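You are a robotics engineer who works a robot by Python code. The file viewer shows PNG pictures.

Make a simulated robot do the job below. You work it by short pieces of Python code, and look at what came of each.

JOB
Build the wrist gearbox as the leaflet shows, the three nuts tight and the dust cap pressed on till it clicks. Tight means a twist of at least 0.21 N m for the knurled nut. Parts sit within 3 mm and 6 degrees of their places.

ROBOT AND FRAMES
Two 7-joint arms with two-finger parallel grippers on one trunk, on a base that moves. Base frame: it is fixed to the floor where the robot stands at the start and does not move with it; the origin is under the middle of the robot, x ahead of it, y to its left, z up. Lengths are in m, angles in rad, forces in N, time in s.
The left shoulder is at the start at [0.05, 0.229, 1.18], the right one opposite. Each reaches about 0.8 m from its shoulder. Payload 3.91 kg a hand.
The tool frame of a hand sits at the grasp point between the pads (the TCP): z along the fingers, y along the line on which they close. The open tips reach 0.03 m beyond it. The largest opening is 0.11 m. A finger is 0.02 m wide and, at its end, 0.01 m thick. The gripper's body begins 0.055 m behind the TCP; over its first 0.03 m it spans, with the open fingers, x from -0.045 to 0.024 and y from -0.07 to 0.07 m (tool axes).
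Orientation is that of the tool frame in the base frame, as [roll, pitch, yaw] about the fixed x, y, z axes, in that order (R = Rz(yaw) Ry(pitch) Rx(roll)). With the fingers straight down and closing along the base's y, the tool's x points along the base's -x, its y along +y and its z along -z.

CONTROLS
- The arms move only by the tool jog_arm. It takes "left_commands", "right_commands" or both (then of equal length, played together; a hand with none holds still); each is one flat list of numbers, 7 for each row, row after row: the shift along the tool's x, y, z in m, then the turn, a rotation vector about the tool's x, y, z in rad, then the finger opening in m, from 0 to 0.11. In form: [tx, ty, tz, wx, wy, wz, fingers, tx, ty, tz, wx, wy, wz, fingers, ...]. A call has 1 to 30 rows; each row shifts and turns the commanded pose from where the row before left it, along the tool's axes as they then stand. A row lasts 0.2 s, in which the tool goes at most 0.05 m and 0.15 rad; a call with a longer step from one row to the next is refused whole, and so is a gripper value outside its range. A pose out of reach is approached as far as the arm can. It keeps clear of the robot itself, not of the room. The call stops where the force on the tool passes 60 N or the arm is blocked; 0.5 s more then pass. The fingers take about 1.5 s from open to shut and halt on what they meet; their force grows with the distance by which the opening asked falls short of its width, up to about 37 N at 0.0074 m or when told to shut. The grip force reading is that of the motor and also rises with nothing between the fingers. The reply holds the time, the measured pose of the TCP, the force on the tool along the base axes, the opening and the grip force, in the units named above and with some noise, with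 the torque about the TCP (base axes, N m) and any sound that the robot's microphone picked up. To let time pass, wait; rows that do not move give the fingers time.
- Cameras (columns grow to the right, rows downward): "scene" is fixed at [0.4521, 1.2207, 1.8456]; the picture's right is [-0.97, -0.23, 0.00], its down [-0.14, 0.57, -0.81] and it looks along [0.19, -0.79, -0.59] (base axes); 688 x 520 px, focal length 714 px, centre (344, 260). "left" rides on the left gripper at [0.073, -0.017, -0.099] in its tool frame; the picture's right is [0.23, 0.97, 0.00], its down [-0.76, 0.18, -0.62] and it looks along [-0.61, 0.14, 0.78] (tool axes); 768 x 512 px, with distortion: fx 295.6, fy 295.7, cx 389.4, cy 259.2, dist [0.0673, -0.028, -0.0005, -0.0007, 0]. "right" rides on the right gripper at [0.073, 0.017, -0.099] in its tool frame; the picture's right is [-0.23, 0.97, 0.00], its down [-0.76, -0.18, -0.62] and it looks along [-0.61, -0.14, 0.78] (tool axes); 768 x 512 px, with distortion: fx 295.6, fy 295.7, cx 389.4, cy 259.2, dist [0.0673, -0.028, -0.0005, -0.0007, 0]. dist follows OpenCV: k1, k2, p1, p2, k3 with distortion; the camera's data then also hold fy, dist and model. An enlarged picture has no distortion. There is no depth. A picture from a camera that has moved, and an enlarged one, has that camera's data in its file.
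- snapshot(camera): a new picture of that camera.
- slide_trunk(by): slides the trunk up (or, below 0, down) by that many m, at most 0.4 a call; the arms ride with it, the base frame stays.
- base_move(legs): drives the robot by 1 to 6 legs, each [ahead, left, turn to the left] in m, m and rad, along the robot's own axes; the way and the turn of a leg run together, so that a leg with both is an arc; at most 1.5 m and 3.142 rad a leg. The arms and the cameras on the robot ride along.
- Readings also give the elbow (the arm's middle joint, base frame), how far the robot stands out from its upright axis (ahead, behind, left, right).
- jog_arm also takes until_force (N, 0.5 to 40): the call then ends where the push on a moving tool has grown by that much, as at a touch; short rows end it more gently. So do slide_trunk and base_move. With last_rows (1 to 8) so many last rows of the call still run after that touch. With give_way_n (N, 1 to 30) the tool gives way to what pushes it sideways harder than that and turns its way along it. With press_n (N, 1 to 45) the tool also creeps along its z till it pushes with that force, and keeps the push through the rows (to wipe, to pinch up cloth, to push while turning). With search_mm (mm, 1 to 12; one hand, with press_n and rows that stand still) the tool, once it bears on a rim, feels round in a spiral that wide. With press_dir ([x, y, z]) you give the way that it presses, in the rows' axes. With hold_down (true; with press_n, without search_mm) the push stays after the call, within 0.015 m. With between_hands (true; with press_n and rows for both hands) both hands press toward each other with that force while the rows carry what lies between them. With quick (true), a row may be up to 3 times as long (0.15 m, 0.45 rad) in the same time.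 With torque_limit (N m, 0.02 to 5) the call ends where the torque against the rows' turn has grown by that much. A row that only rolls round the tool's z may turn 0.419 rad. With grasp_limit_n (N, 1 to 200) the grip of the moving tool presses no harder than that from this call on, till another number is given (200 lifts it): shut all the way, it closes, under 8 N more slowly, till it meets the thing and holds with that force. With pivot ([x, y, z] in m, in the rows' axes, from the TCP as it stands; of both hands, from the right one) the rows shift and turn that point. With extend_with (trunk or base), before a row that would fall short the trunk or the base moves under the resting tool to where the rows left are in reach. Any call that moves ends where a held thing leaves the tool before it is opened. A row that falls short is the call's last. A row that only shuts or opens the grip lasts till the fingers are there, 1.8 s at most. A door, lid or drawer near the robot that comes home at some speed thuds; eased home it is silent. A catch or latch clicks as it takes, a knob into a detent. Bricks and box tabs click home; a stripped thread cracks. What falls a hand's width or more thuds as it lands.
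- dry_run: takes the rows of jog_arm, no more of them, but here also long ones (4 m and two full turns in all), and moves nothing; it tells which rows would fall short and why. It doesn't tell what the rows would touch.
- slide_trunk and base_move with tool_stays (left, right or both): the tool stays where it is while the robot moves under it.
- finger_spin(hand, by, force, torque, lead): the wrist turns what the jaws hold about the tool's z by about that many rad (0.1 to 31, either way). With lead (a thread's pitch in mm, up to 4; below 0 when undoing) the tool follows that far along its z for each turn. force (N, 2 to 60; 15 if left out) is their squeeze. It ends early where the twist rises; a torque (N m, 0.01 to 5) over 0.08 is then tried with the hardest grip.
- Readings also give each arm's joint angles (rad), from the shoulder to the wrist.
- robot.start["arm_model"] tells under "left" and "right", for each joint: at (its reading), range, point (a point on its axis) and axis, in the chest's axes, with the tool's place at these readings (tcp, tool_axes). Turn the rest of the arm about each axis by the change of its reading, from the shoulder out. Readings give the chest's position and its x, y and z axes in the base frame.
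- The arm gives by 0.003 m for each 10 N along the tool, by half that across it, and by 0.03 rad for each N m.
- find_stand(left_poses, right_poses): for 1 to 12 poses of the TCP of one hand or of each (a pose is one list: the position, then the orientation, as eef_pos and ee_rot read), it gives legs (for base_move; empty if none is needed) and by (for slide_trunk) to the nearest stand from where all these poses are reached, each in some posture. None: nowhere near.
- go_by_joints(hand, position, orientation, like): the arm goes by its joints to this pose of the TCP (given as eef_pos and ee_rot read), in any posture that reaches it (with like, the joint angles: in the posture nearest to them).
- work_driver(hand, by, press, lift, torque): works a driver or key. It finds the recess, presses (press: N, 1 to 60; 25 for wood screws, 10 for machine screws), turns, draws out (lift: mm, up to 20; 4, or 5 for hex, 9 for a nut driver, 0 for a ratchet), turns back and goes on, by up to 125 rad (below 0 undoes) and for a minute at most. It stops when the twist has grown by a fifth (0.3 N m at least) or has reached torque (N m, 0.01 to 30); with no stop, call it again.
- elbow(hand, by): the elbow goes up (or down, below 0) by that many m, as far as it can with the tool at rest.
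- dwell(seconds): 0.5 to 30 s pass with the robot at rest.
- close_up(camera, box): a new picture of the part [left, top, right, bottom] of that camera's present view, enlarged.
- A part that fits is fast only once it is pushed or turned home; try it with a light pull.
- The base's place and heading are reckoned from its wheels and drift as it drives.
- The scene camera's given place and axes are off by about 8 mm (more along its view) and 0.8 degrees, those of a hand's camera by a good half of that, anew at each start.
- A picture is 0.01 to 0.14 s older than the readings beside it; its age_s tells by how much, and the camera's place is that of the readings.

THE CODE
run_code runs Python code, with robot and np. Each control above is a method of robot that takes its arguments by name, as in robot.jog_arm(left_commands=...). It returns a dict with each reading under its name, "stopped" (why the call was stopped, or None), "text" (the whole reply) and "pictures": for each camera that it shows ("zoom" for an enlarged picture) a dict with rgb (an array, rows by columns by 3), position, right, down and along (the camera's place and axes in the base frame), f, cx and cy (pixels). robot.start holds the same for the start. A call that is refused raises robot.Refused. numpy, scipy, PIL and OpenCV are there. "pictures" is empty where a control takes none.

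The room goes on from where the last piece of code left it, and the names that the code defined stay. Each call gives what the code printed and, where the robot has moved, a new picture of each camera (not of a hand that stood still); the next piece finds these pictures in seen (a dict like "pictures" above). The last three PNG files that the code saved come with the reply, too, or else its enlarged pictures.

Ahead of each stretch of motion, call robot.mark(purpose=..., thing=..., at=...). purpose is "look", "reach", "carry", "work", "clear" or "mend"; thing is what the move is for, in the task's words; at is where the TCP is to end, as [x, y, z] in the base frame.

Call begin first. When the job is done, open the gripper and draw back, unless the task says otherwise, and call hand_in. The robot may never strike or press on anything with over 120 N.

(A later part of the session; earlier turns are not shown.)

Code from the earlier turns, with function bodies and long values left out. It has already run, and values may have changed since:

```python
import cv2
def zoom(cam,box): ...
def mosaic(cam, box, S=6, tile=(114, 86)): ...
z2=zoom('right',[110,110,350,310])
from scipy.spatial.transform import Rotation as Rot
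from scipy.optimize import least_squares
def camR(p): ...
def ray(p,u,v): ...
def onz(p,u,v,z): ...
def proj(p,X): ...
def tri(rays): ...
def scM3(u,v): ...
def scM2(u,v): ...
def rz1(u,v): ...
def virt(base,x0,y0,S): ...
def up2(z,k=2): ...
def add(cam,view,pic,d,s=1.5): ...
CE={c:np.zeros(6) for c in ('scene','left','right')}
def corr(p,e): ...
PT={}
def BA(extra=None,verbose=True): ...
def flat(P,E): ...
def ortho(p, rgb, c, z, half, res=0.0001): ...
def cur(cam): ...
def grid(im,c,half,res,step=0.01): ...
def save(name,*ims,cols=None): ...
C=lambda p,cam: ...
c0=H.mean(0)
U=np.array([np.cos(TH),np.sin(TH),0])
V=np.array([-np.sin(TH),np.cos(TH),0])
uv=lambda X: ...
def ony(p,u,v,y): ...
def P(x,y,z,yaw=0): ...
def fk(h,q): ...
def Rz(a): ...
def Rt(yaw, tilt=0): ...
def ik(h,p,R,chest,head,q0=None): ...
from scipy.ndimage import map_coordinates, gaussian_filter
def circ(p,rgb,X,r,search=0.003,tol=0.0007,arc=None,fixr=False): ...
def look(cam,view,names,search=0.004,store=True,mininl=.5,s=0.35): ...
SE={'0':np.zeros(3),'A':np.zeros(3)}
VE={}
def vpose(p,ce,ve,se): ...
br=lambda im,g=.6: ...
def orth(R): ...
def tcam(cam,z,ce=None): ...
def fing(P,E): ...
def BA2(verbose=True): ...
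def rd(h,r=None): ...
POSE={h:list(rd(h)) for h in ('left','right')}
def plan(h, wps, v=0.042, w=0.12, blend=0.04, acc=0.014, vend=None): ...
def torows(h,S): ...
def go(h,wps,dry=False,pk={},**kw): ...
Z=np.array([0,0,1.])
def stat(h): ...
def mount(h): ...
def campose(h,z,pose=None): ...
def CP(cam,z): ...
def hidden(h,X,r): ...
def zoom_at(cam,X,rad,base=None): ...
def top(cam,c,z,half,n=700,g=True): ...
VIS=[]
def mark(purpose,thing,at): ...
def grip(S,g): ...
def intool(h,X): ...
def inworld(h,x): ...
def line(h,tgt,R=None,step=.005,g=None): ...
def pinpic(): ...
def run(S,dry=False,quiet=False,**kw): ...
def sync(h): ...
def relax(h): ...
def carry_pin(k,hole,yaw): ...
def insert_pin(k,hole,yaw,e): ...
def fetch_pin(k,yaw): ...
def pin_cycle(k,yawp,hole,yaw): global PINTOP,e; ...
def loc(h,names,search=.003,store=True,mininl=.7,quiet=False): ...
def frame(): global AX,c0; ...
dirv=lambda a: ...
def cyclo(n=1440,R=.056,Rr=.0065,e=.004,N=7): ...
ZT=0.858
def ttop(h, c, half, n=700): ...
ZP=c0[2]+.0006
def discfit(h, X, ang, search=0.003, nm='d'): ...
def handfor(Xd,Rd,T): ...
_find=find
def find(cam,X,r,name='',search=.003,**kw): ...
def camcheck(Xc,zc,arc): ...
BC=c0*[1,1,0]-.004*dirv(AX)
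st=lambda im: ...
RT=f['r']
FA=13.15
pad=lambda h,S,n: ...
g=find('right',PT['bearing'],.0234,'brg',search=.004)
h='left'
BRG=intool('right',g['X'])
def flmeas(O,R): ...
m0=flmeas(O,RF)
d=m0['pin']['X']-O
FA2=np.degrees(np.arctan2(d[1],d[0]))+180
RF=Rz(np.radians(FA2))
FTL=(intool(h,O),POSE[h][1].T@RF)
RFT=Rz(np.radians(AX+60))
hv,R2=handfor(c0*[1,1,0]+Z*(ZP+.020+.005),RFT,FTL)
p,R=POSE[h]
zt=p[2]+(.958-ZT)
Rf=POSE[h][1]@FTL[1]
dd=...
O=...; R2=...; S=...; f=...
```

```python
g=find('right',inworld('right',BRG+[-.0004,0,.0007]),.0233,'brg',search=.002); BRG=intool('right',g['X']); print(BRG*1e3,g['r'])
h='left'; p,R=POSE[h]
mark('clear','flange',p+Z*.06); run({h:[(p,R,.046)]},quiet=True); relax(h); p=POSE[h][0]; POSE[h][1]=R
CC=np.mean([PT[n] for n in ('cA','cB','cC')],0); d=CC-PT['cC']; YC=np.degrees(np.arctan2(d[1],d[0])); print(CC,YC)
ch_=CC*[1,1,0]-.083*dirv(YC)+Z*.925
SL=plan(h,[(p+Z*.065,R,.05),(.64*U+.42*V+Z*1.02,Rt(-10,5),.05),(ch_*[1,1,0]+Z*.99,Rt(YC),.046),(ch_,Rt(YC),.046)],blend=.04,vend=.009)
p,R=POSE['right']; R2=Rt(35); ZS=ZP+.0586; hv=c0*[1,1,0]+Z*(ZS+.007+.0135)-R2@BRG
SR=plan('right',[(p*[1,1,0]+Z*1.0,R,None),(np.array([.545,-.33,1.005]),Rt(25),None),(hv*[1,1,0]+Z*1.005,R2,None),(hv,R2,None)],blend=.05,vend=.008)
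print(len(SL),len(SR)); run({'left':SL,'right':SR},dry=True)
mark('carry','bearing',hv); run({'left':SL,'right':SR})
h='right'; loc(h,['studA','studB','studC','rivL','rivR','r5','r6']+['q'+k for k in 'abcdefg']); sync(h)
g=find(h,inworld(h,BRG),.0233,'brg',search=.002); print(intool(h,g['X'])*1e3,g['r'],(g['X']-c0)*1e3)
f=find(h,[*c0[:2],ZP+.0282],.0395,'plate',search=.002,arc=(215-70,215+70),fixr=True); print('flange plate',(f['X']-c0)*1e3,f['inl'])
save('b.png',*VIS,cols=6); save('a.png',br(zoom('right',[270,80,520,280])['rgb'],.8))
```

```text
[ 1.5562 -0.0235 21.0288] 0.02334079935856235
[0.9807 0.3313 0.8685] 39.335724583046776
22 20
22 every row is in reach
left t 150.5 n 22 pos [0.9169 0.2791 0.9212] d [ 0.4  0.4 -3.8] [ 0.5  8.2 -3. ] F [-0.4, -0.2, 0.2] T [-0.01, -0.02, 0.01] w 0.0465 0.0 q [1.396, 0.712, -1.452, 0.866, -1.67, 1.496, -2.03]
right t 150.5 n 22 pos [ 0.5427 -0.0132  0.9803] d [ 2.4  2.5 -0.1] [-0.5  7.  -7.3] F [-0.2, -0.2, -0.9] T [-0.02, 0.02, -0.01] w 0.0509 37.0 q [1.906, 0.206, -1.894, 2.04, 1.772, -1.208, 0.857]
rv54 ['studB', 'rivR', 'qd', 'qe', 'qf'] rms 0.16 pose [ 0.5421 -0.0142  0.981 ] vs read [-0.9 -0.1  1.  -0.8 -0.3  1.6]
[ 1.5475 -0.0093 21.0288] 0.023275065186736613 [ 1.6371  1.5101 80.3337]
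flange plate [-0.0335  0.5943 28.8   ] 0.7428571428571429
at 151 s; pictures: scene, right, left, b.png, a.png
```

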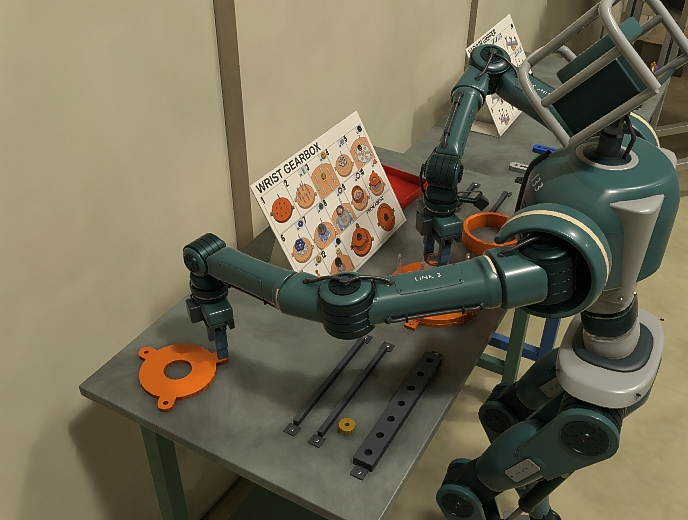

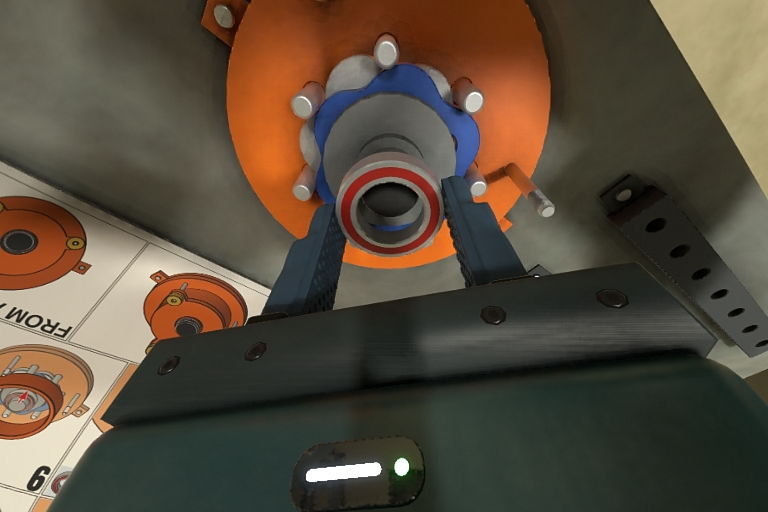

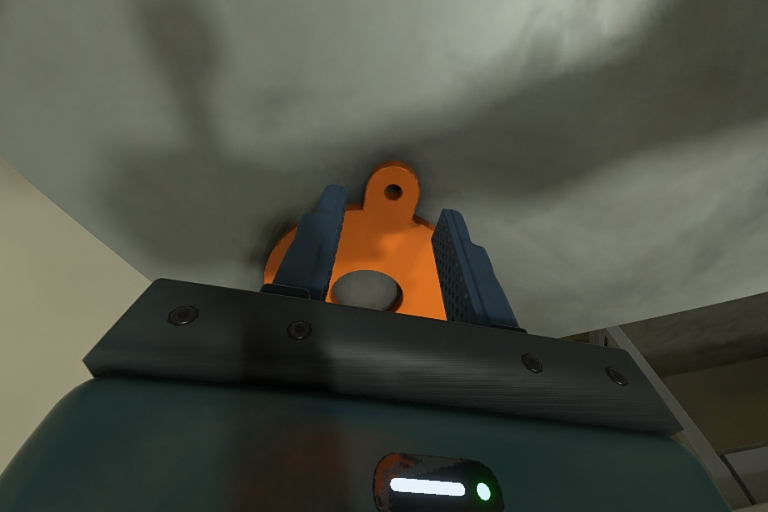

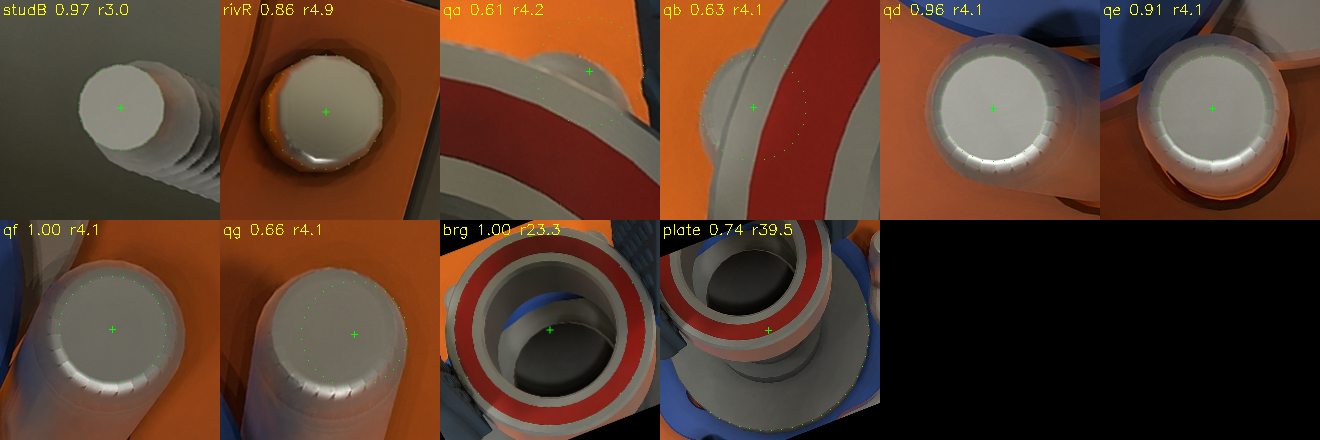

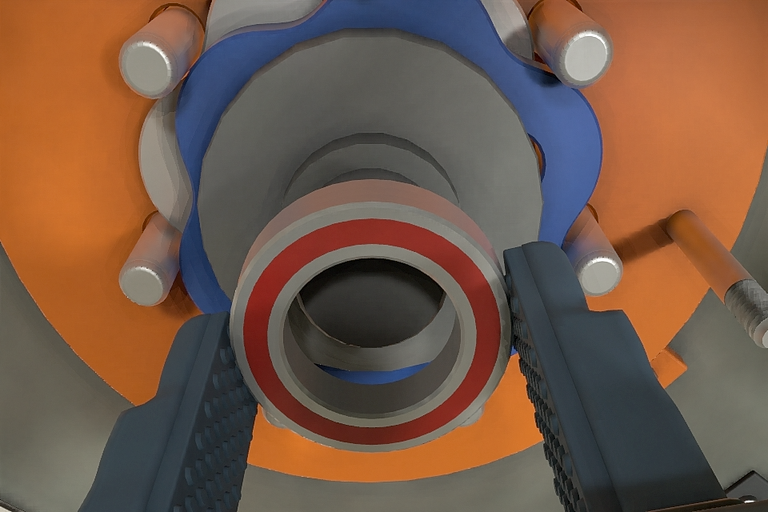

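```python
FC_=c0*[1,1,0]+[-.0001,.0005,0]
a=FC_+Z*(ZS+.003+.0135)-R2@BRG; tgt=FC_+Z*(ZP+.0354+.0135-.002)-R2@BRG; p=POSE[h][0]
S=[(a*[1,1,0]+Z*(a[2]+p[2])/2,R2,0.),(a,R2,0.)]+[(a+(tgt-a)*t,R2,0.) for t in np.linspace(0,1,8)[1:]]
mark('carry','bearing',tgt); run({h:S},until_force=13)
loc(h,['studA','studB','studC','rivL','rivR','r5','r6']+['q'+k for k in 'cdef'])
g=find(h,inworld(h,BRG),.0233,'brg',search=.002); print(intool(h,g['X'])*1e3,g['r'],(g['X']-c0*[1,1,0]-Z*ZP)*1e3)
f=find(h,FC_+Z*ZS,RT,'top',search=.002); print('shaft top',(f['X']-c0)*1e3,f['r'],f['inl'])
save('a.png',br(zoom('right',[270,80,520,280])['rgb'],.8))
```

```text
right t 152.7 n 9 pos [ 0.5403 -0.0162  0.9506] d [ 0.1 -1.   2.4] [ 3.  -5.3  1.7] F [1.6, -0.6, 5.6] T [0.07, -0.01, 0.02] w 0.0509 37.4 q [1.864, 0.192, -1.962, 2.053, 1.682, -1.145, 0.888]
rv55 ['rivR', 'qd', 'qe', 'qf'] rms 0.21 pose [ 0.5398 -0.0167  0.9508] vs read [-1.  -0.6  0.5 -0.4  0.1 -0.2]
[ 1.4747 -0.0258 21.0293] 0.023338421113994583 [-0.3145 -0.8738 49.5247]
shaft top [ 0.5339 -0.4146 59.2   ] 0.014856237771937633 0.7111111111111111
at 153 s; pictures: scene, right, a.png
```

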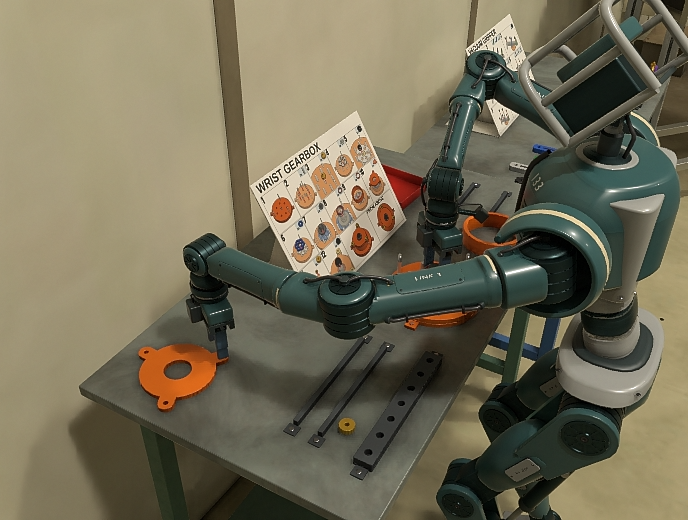

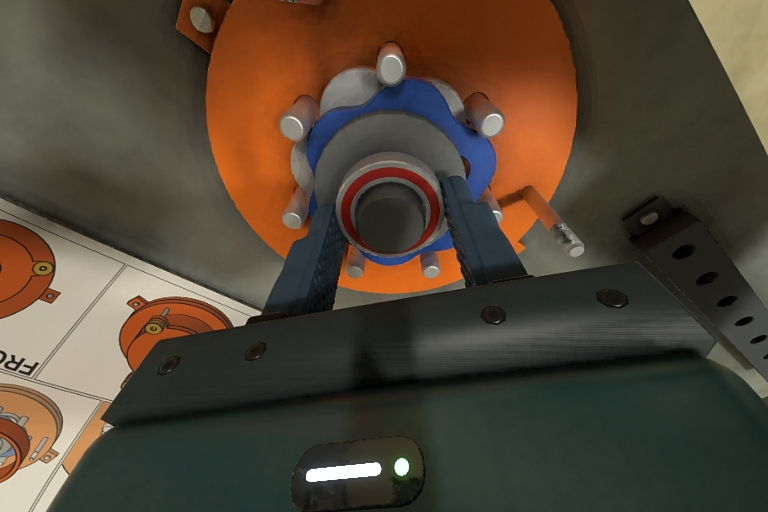

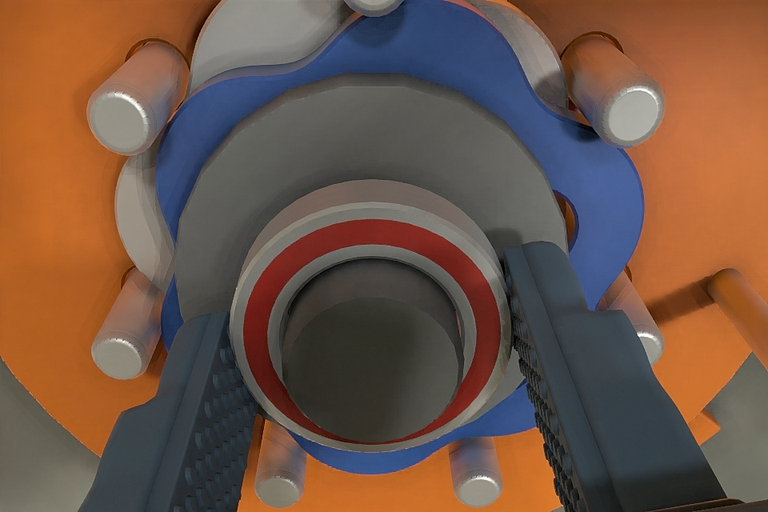

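```python
q=vpose({k:z2[k] for k in z2 if k!='rgb'},CE['right'],VE['r0'],SE['0'])
V_=[]
f=circ(q,z2['rgb'],np.array([.430,-.263,ZT+.0006]),.063,.005,tol=.0012,arc=(-90,60)); print('bottom inner',f['X'],f['r'],f['inl']); V_.append(f['vis'])
for zz in (.895,.897,.899):
    for r_,arc in ((.063,(60,260)),(.0715,(-20,80))):
        f=circ(q,z2['rgb'],np.array([.430,-.263,zz]),r_,.004,tol=.0012,arc=arc); print(zz,f['X'],f['r'],f['inl'])
    V_.append(f['vis'])
save('a.png',*V_)
```

```text
bottom inner [ 0.4306 -0.2637  0.8586] 0.06315909440249307 0.6571428571428571
0.895 [ 0.4307 -0.2639  0.895 ] 0.06302067474082342 0.7714285714285715
0.895 [ 0.4305 -0.2643  0.895 ] 0.0726202471927425 0.7142857142857143
0.897 [ 0.4299 -0.2629  0.897 ] 0.06269108449229532 0.7142857142857143
0.897 [ 0.4302 -0.2631  0.897 ] 0.07173890625909046 0.6
0.899 [ 0.4292 -0.262   0.899 ] 0.06241419374997814 0.7714285714285715
0.899 [ 0.4288 -0.2625  0.899 ] 0.07210144389853827 0.6571428571428571
at 153 s; pictures: a.png
```

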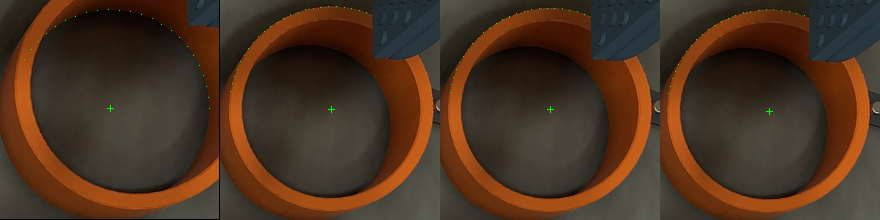

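```python
RC=np.array([.4306,-.2638,0]); YR=AX+25.7+90; R2=Rt(YR); rt=RC+.0672*dirv(YR-90)+Z*.9135
p,R=POSE[h]
mark('clear','bearing',p+Z*.05); run({h:[(p,R,.064)]},quiet=True); relax(h); p=POSE[h][0]; POSE[h][1]=R
S=plan(h,[(p*[1,1,0]+Z*1.0,R,.064),(rt*[1,1,0]+Z*1.0,R2,.03),(rt,R2,.026)],blend=.035,vend=.008)
mark('reach','housing ring',rt); run({h:S})
loc(h,['rivR','nut2','nut3','studC','studA']); sync(h)
f=find(h,RC+Z*.8955,.063,'ring in',search=.003,tol=.001,arc=(-60,130)); print(f['X'],f['r'],f['inl'],intool(h,f['X'])*1e3)
save('a.png',top(h,RC,.8955,.085,800))
```

```text
right t 157.2 n 15 pos [ 0.4406 -0.3303  0.914 ] d [-1.3 -0.3  0.5] [-2.7  0.6 -1.2] F [0.9, 0.0, 0.5] T [-0.02, 0.02, 0.02] w 0.0262 0.2 q [1.925, 1.457, -2.229, 2.321, 1.388, -1.323, 0.426]
rv56 [] rms 0.00 pose [ 0.4407 -0.3309  0.9147] vs read [0. 0. 0. 0. 0. 0.]
[ 0.4296 -0.2615  0.8955] 0.062436129850621996 0.44285714285714284 [-0.7255 70.3362 18.9878]
at 157 s; pictures: scene, right, a.png
```

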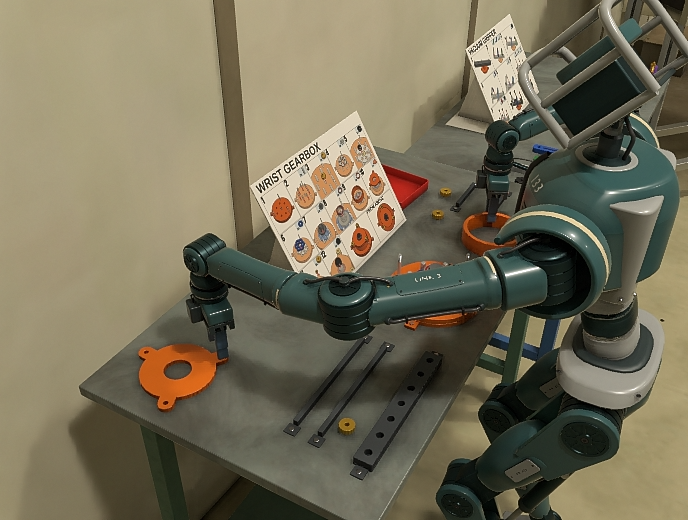

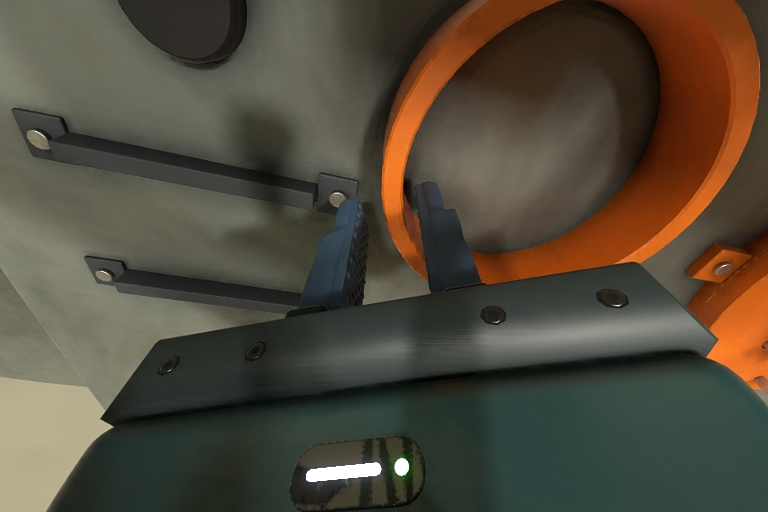

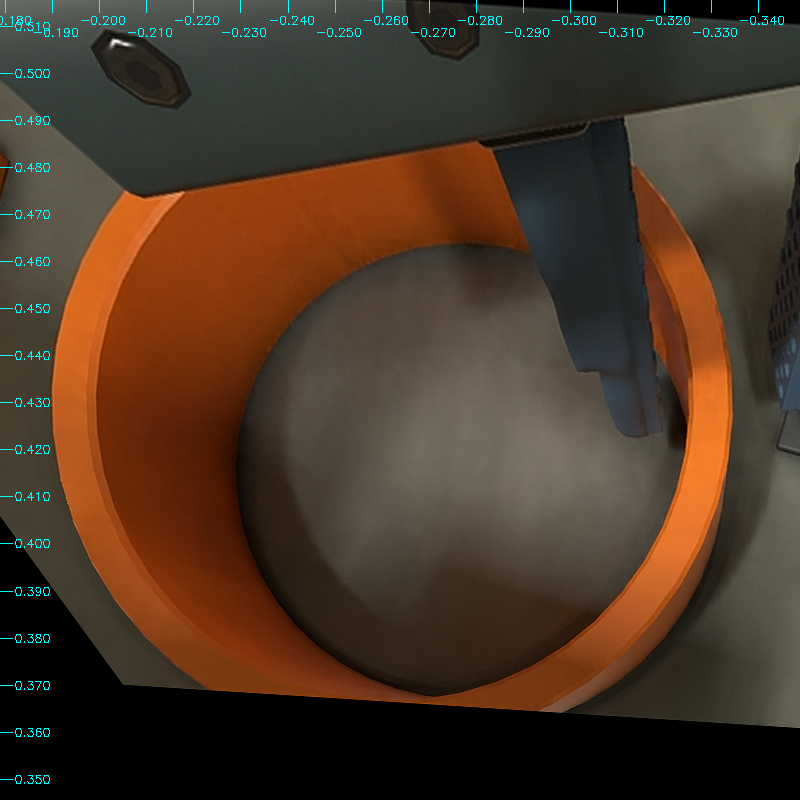

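```python
p,R=POSE[h]; p2=p+R@[0,.002,.0008]
run({h:[(p2,R,.022),(p2,R,0.)]})
loc(h,['rivR','nut2','nut3','studC','studA']); sync(h)
def ringmeas(X):
    X=np.array(X); out=[]
    f=find(h,X,.063,'in',search=.002,tol=.0009,arc=(55,275)); out.append(f)
    g=find(h,X-Z*.0365,.063,'bot',search=.002,tol=.0009,arc=(-5,150)); out.append(g)
    o=find(h,X,.072,'out',search=.002,tol=.0009,arc=(60,150)); out.append(o)
    for nm,a in zip(('in','bot','out'),out): print(nm,a['X'],'r %.2f'%(a['r']*1e3),'%.2f'%a['inl'],np.round(intool(h,a['X'])*1e3,2))
    return out
m=ringmeas([.4300,-.2618,.8952]); save('b.png',*VIS); save('a.png',top(h,RC,.8955,.085,800))
```

```text
right t 157.9 n 2 pos [ 0.4416 -0.3285  0.9133] d [ 1.2  0.4 -0.6] [-0.1 -0.8 -0.8] F [1.0, -0.2, 0.7] T [0.02, 0.0, 0.04] w 0.0092 37.3 q [1.922, 1.454, -2.231, 2.325, 1.382, -1.319, 0.435]
rv57 [] rms 0.00 pose [ 0.4423 -0.3289  0.914 ] vs read [0. 0. 0. 0. 0. 0.]
in [ 0.4317 -0.2626  0.8952] r 63.28 0.69 [-0.64 67.2  18.73]
bot [ 0.4315 -0.2628  0.8587] r 63.35 0.90 [-0.38 67.12 55.23]
out [ 0.4321 -0.2626  0.8952] r 72.65 0.77 [-1.04 67.18 18.73]
at 158 s; pictures: scene, right, b.png, a.png
```

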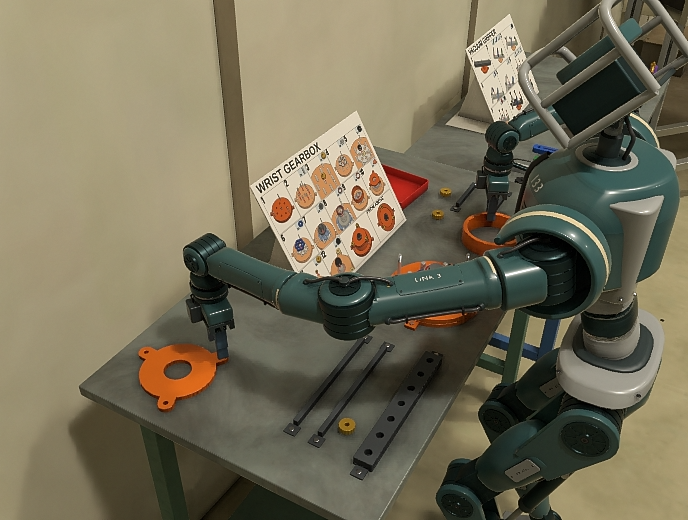

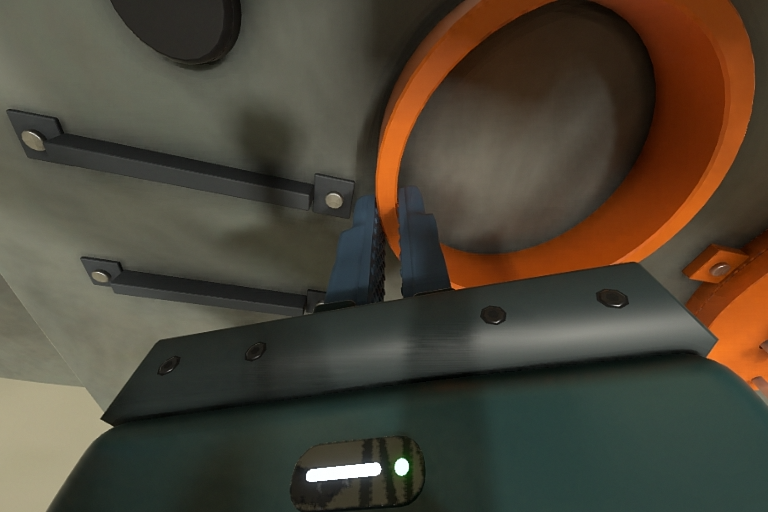

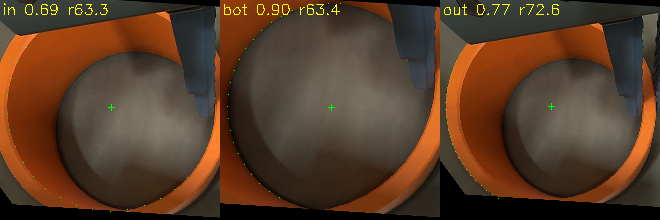

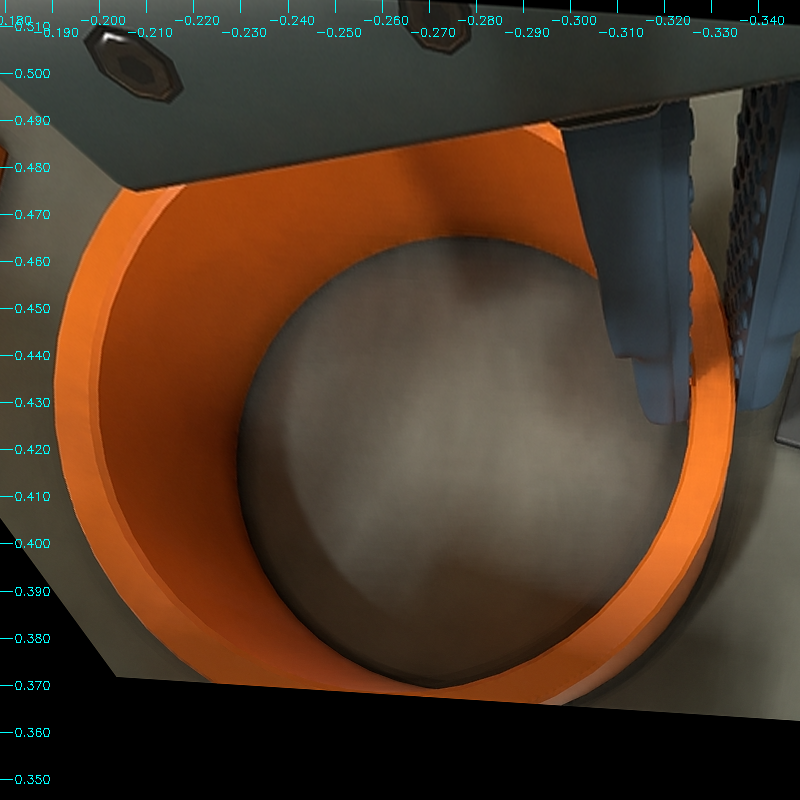

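```python
RB_=np.array([-.0004,.06712,.0552]); p,R=POSE[h]; R2=Rt(YR)
hv=c0*[1,1,0]+Z*.932-R2@RB_
S=plan(h,[(p*[1,1,0]+Z*1.027,R,None),(hv*[1,1,0]+Z*1.027,R2,None),(hv,R2,None)],blend=.025,v=.036,acc=.01,vend=.008)
mark('carry','housing ring',hv); run({h:S})
loc(h,['studA','studC','rivR','nut2','nut3']+['q'+k for k in 'abcdefg']); sync(h)
m=ringmeas(inworld(h,[-.0005,.06715,.0187])); save('b.png',*VIS,cols=6); print((m[1]['X']-c0)*1e3)
```

```text
right t 161.3 n 15 pos [ 0.5485 -0.0842  0.9864] d [-1.4 -1.3 -0.8] [-10.6  -0.8  -1.2] F [0.4, -0.6, -3.2] T [-0.28, -0.04, 0.03] w 0.0092 36.6 q [1.859, 0.449, -1.864, 2.115, 1.712, -1.307, 1.162]
drop qd [-0.7728  0.3653]
rv58 ['studC', 'rivR', 'nut2'] rms 0.09 pose [ 0.5478 -0.0827  0.9858] vs read [-0.6  1.3 -0.5  0.3  0.1 -0.5]
in [ 0.536  -0.0172  0.9665] r 61.97 0.57 [ 0.63 66.79 18.7 ]
bot [ 0.5366 -0.0189  0.93  ] r 63.12 0.77 [ 0.29 65.28 55.22]
out [ 0.5368 -0.0198  0.9665] r 73.44 0.67 [ 0.35 64.09 18.73]
[-2.411  -2.2638 50.3177]
at 161 s; pictures: scene, right, b.png
```

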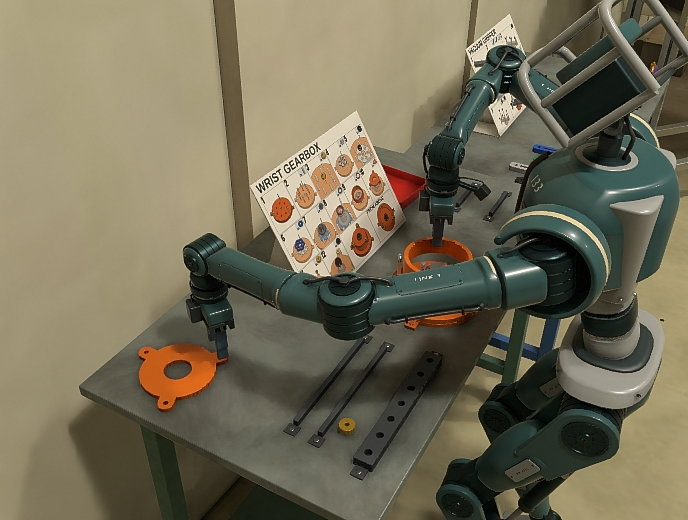

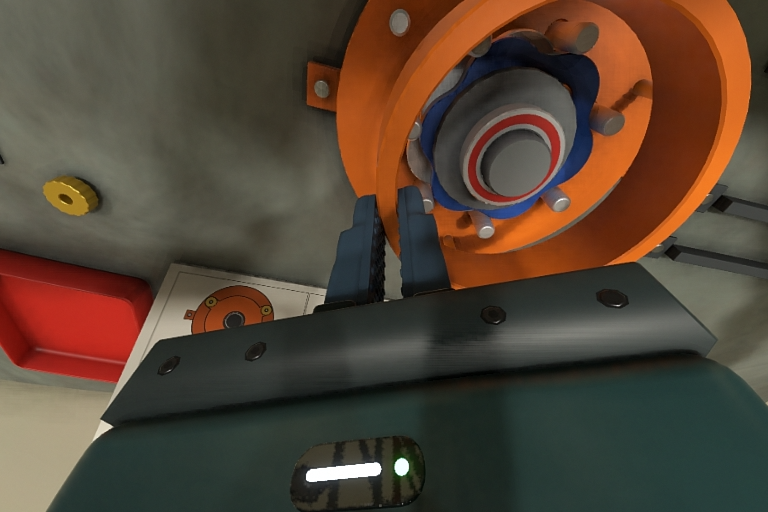

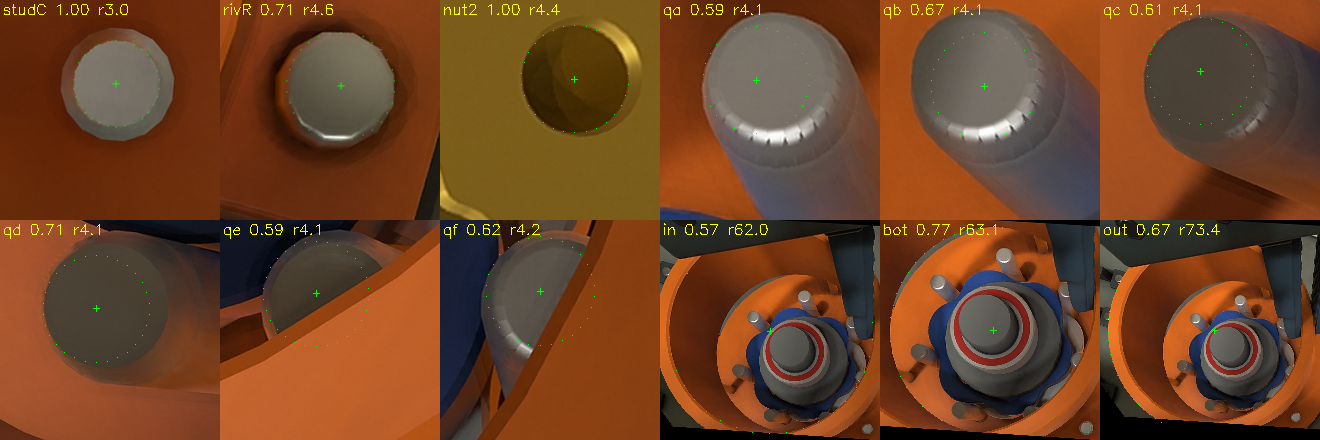

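```python
def edgefit(h,X,R,curves,box,tols=(.002,.001,.0006),prior=(.01,.01,.01,.05,.05,1e-4),zz=None,q=None):
    # curves: list of (points Nx3, normals Nx3) in the part's frame
    zz=zz or zoom(h,box); q=q or CP(h,zz); im=gaussian_filter(np.sqrt(zz['rgb'].astype(np.float32)+4),(.9,.9,0)); Hh,Ww=im.shape[:2]
    Pm=np.vstack([c[0] for c in curves]); Nm=np.vstack([c[1] for c in curves]); X=np.array(X,float)
    if h!='scene':
        keep=np.array([hidden(h,X+R@p_,.0012)==0 for p_ in Pm]); Pm,Nm=Pm[keep],Nm[keep]
    for tol in tols:
        t=np.linspace(-tol,tol,41); W=X+(Pm[:,None]+t[None,:,None]*Nm[:,None])@R.T
        uvs=proj(q,W.reshape(-1,3)).reshape(len(Pm),len(t),2)
        ok=(uvs[...,0].min(1)>2)&(uvs[...,0].max(1)<Ww-3)&(uvs[...,1].min(1)>2)&(uvs[...,1].max(1)<Hh-3)
        prof=np.stack([map_coordinates(im[...,k],[uvs[...,1],uvs[...,0]],order=1) for k in range(3)],2)
        G=gaussian_filter(np.linalg.norm(np.gradient(prof,axis=1),axis=2),(0,1.))/(t[1]-t[0])*1e-3; k=G.argmax(1); i=np.arange(len(Pm))
        ok&=(k>1)&(k<len(t)-2)&(G[i,k]>.5)
        e=uvs[i,k][ok]; T=np.cross([0,0,1.],Nm[ok]); a=proj(q,X+(Pm[ok]+T*1e-4)@R.T)-proj(q,X+Pm[ok]@R.T); nn=np.stack([-a[:,1],a[:,0]],1); nn/=np.linalg.norm(nn,axis=1)[:,None]
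        sc_=np.linalg.norm(X+Pm[ok]@R.T-q['position'],axis=1)/q['f']
        def res(x): Rr=R@Rot.from_rotvec(x[3:]).as_matrix(); return np.r_[((proj(q,X+x[:3]+Pm[ok]@Rr.T)-e)*nn).sum(1)*sc_/.00015,x/np.array(prior)]
        s=least_squares(res,np.zeros(6),x_scale=1e-3,loss='cauchy'); X=X+s.x[:3]; R=R@Rot.from_rotvec(s.x[3:]).as_matrix()
    vis=zz['rgb'].copy()
    for u_,r_ in zip(e,s.fun): cv2.circle(vis,(int(round(u_[0])),int(round(u_[1]))),1,(0,255,0) if abs(r_)<2 else (255,0,255),-1)
    cov=np.sqrt(np.diag(np.linalg.inv(s.jac.T@s.jac)))
    print('fit',X,'tilt',np.round(np.degrees(R[:2,2]),2),'ang %.2f'%np.degrees(np.arctan2(R[1,0],R[0,0])),'inl %d/%d'%((abs(s.fun[:-6])<2).sum(),len(Pm)),'sd',np.round(cov*1e3,2))
    return X,R,vis
def arc(r,z,a0,a1,n=60,c=(0,0)):
    N=np.array([dirv(a) for a in np.linspace(a0,a1,n)]); return N*r+[c[0],c[1],z],N
RINGC=[arc(.0632,.0365,60,280,110),arc(.0632,0,-10,150,80),arc(.0724,.0365,50,150,50),arc(.0724,.0365,225,290,30)]
R0=Rot.from_rotvec(POSE[h][1][:,0]*np.radians(.9)).as_matrix()@POSE[h][1]@Rt(YR).T
Xr,Rr,vis=edgefit(h,inworld(h,[-.0004,.06665,.0562]),R0,RINGC,[370,0,768,285]); print((Xr-c0)*1e3,intool(h,Xr)*1e3)
save('a.png',cv2.resize(vis,None,fx=1.6,fy=1.6))
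```

```text
fit [ 0.5372 -0.0174  0.9295] tilt [0.07 1.38] ang -0.11 inl 203/248 sd [0.02 0.05 0.07 0.67 0.61 0.1 ]
[-1.861  -0.7548 49.7771] [-0.5012 66.6858 55.7464]
at 161 s; pictures: a.png
```

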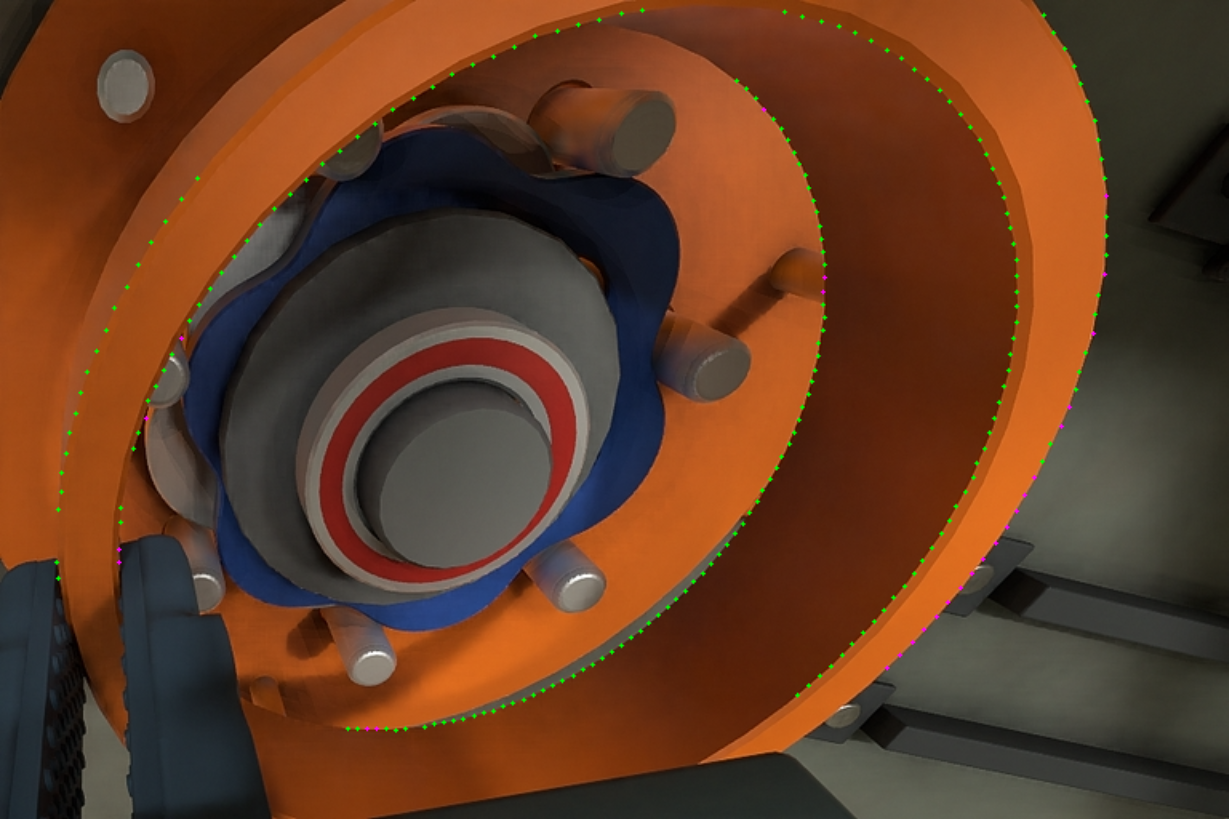

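```python
RTL=(intool(h,Xr),POSE[h][1].T@Rr); RRT=Rz(np.arctan2(Rr[1,0],Rr[0,0]))
a,R2=handfor(c0*[1,1,0]+Z*.9165,RRT,RTL)
mark('carry','housing ring',a); run({h:line(h,a,R2,step=.005)})
loc(h,['studC','rivR','nut2']); sync(h)
for k in 'abcd':
    f=_find(h,PT['q'+k]-Z*.0002,.0049,'p',search=.002); print(k,np.round((f['X']-PT['h'+k])*1e3,2),f['r'],f['inl'])
Xr,Rr,vis=edgefit(h,inworld(h,RTL[0]),POSE[h][1]@RTL[1],RINGC,[370,0,768,285],tols=(.001,.0006)); print((Xr-c0)*1e3,intool(h,Xr)*1e3)
save('a.png',vis)
```

```text
right t 162.2 n 3 pos [ 0.5505 -0.0841  0.9723] d [ 1.  -0.8  1. ] [6.8 2.8 0.7] F [0.7, 0.0, -4.3] T [-0.28, -0.07, 0.02] w 0.0092 36.6 q [1.822, 0.466, -1.878, 2.114, 1.676, -1.271, 1.148]
rv59 ['studC', 'rivR', 'nut2'] rms 0.07 pose [ 0.5497 -0.0835  0.9719] vs read [-0.9  0.6  0.2 -0.1  0.1 -0.8]
a [-0.31 -0.   32.28] 0.00504696941854068 0.7888888888888889
b [ 0.83  0.29 31.6 ] 0.005039850949325815 0.8444444444444444
c [ 0.24 -0.08 32.35] 0.004845259219211205 0.8222222222222222
d [ 0.33  0.46 32.26] 0.0048053364188848854 0.9777777777777777
fit [ 0.539  -0.0164  0.9176] tilt [ 0.16 -0.44] ang -0.08 inl 202/249 sd [0.02 0.05 0.07 0.67 0.63 0.1 ]
[-0.0237  0.2598 37.8961] [-0.4864 66.6898 55.7702]
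at 162 s; pictures: scene, right, a.png
```

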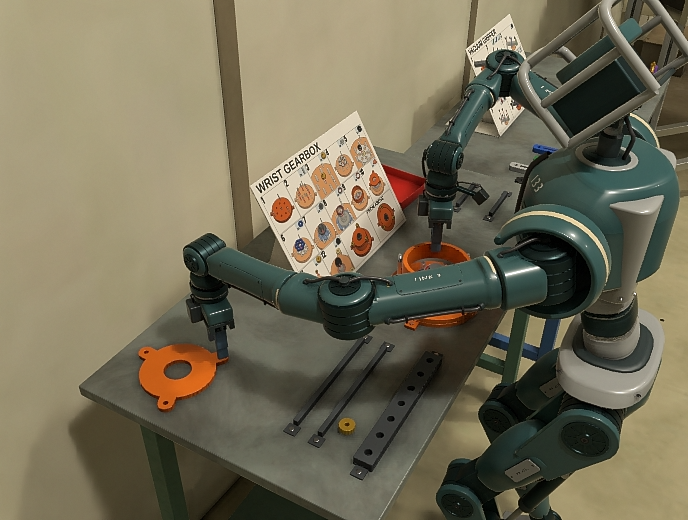

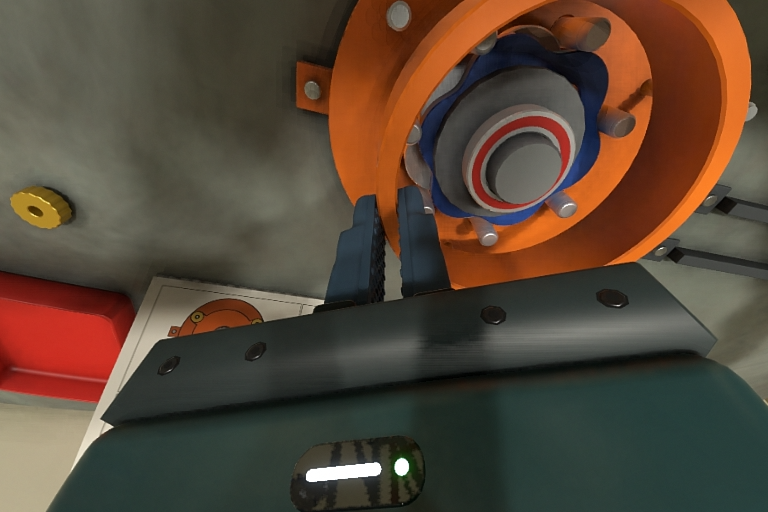

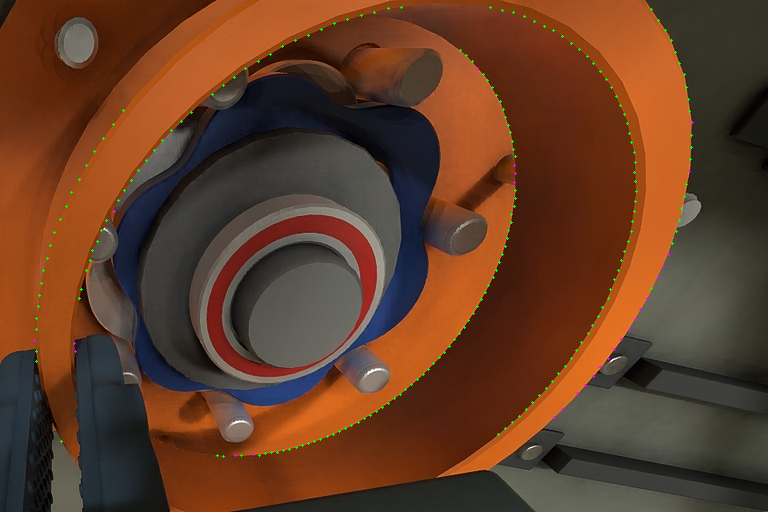

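```python
p,R=POSE[h]; tgt=p+np.array([.0002,0,ZP+.0007-.0015-Xr[2]])
mark('carry','housing ring',tgt); run({h:line(h,tgt,R,step=.004)},until_force=9)
loc(h,['studC','rivR','nut2','studB','studA'])
Xr,Rr,vis=edgefit(h,inworld(h,RTL[0]),POSE[h][1]@RTL[1],[RINGC[0],RINGC[2],RINGC[3]],[370,0,768,285]); print((Xr-c0*[1,1,0]-Z*ZP)*1e3,intool(h,Xr)*1e3)
save('a.png',vis)
```

```text
right t 164.5 n 10 pos [ 0.5496 -0.083   0.9356] d [-0.3  0.5  1.8] [-0.3 -0.6  0.2] F [0.2, -0.7, 2.7] T [-0.31, 0.0, 0.02] w 0.0092 36.5 q [1.756, 0.445, -1.946, 2.098, 1.576, -1.211, 1.171]
rv60 ['studC', 'rivR'] rms 0.06 pose [ 0.5495 -0.0833  0.9372] vs read [-0.3  0.3  1.4 -0.1 -0.3  0.2]
fit [ 0.5389 -0.016   0.8826] tilt [-0.01 -0.59] ang -0.06 inl 133/169 sd [0.03 0.09 0.13 1.54 1.1  0.1 ]
[-0.1483  0.6366  2.3106] [-0.5541 66.8919 56.0615]
at 165 s; pictures: scene, right, a.png
```

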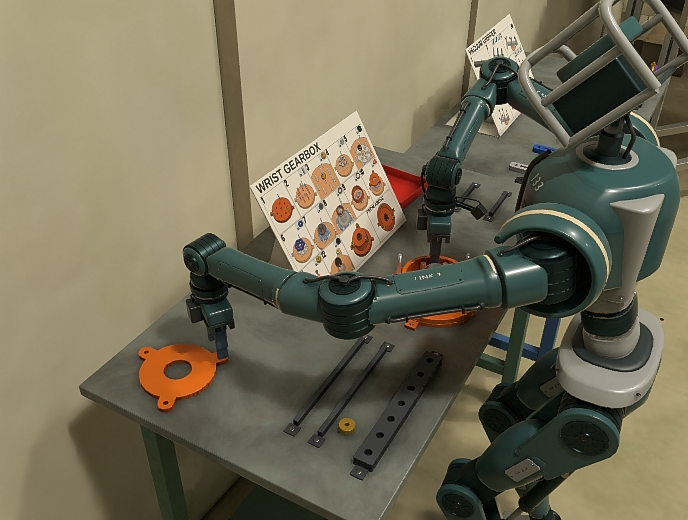

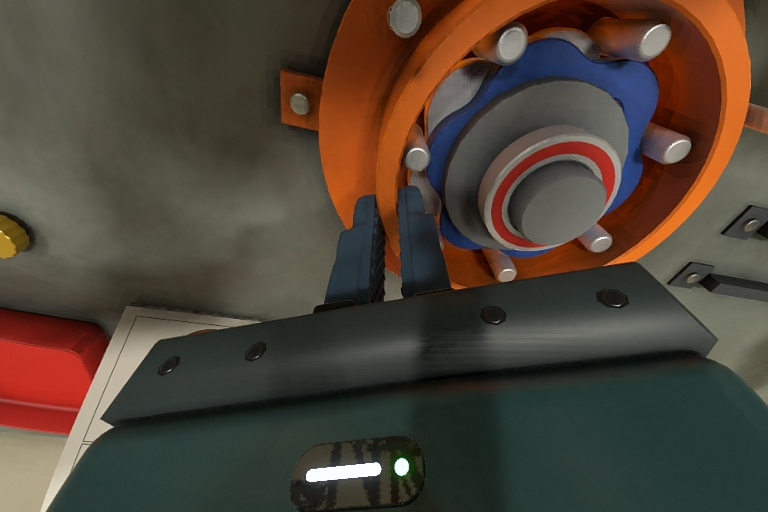

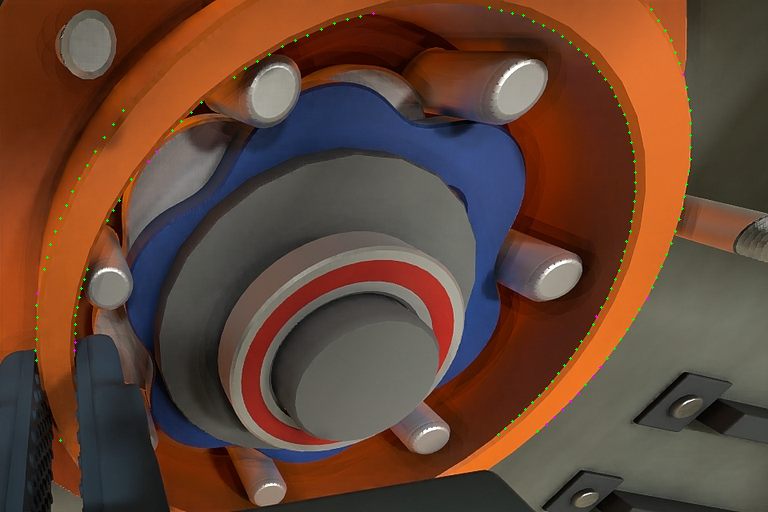

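```python
loc('left',['cC','cover'],mininl=.6,store=False); sync('left')
print(intool('left',PT['cC'])*1e3, PT['cC'], PT['cover'],CC)
save('a.png',top('left',PT['cC'],PT['cC'][2],.03,700))
h='right'; p,R=POSE[h]
mark('clear','housing ring',p+Z*.06); run({h:[(p,R,.017)]},quiet=True); relax(h); p=POSE[h][0]; POSE[h][1]=R
nt=PT['nut2']*[1,1,0]+Z*.93
SR=plan(h,[(p*[1,1,0]+Z*.997,R,.017),(nt*[1,1,0]+Z*.997,Rt(20),.046),(nt,Rt(20),.046)],blend=.035,vend=.009)
ct=CC*[1,1,0]-.0828*dirv(YC)+Z*.8925
SL=plan('left',[(ct,Rt(YC),.044)],acc=.006,vend=.004); SL=pad('left',SL,len(SR))
mark('reach','cover (left), nut (right)',ct); run({'left':SL,'right':SR})
loc('right',['nut2','nut3','rivR','studC','studA']); sync('right')
loc('left',['cC'],mininl=.6,store=False); print(intool('left',PT['cC'])*1e3)
save('b.png',top('left',PT['cC'],PT['cC'][2],.03,700))
```

```text
lv61 ['cC'] rms 0.02 pose [0.9168 0.2783 0.9215] vs read [ 0.5 -0.8 -0.1 -0.  -0.   0. ]
[ 1.7487  0.3579 52.9723] [0.9148 0.2773 0.8685] [0.9807 0.3312 0.8685] [0.9807 0.3313 0.8685]
left t 168.6 n 13 pos [0.9167 0.2783 0.8926] d [ 0.1 -0.5  0.1] [2.  1.6 5.1] F [0.2, 0.6, 0.3] T [0.0, -0.04, 0.0] w 0.0449 0.1 q [1.346, 0.698, -1.457, 0.843, -1.679, 1.433, -2.028]
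right t 168.6 n 13 pos [ 0.5705 -0.3374  0.93  ] d [-0.  -1.3  0. ] [ 4.6  3.8 -3.5] F [-1.1, 0.4, -0.1] T [0.0, -0.04, 0.04] w 0.046 0.1 q [1.765, 1.061, -2.005, 1.888, 1.585, -1.293, 0.178]
rv62 ['nut2', 'nut3'] rms 0.02 pose [ 0.57   -0.3379  0.9308] vs read [-0.4 -0.2  0.5 -0.   0.  -0.2]
lv63 ['cC'] rms 0.00 pose [0.9165 0.278  0.8923] vs read [ 0.  -0.1 -0.  -0.  -0.   0. ]
[ 1.7403  0.5139 23.7329]
at 169 s; pictures: scene, right, left, a.png, b.png
```

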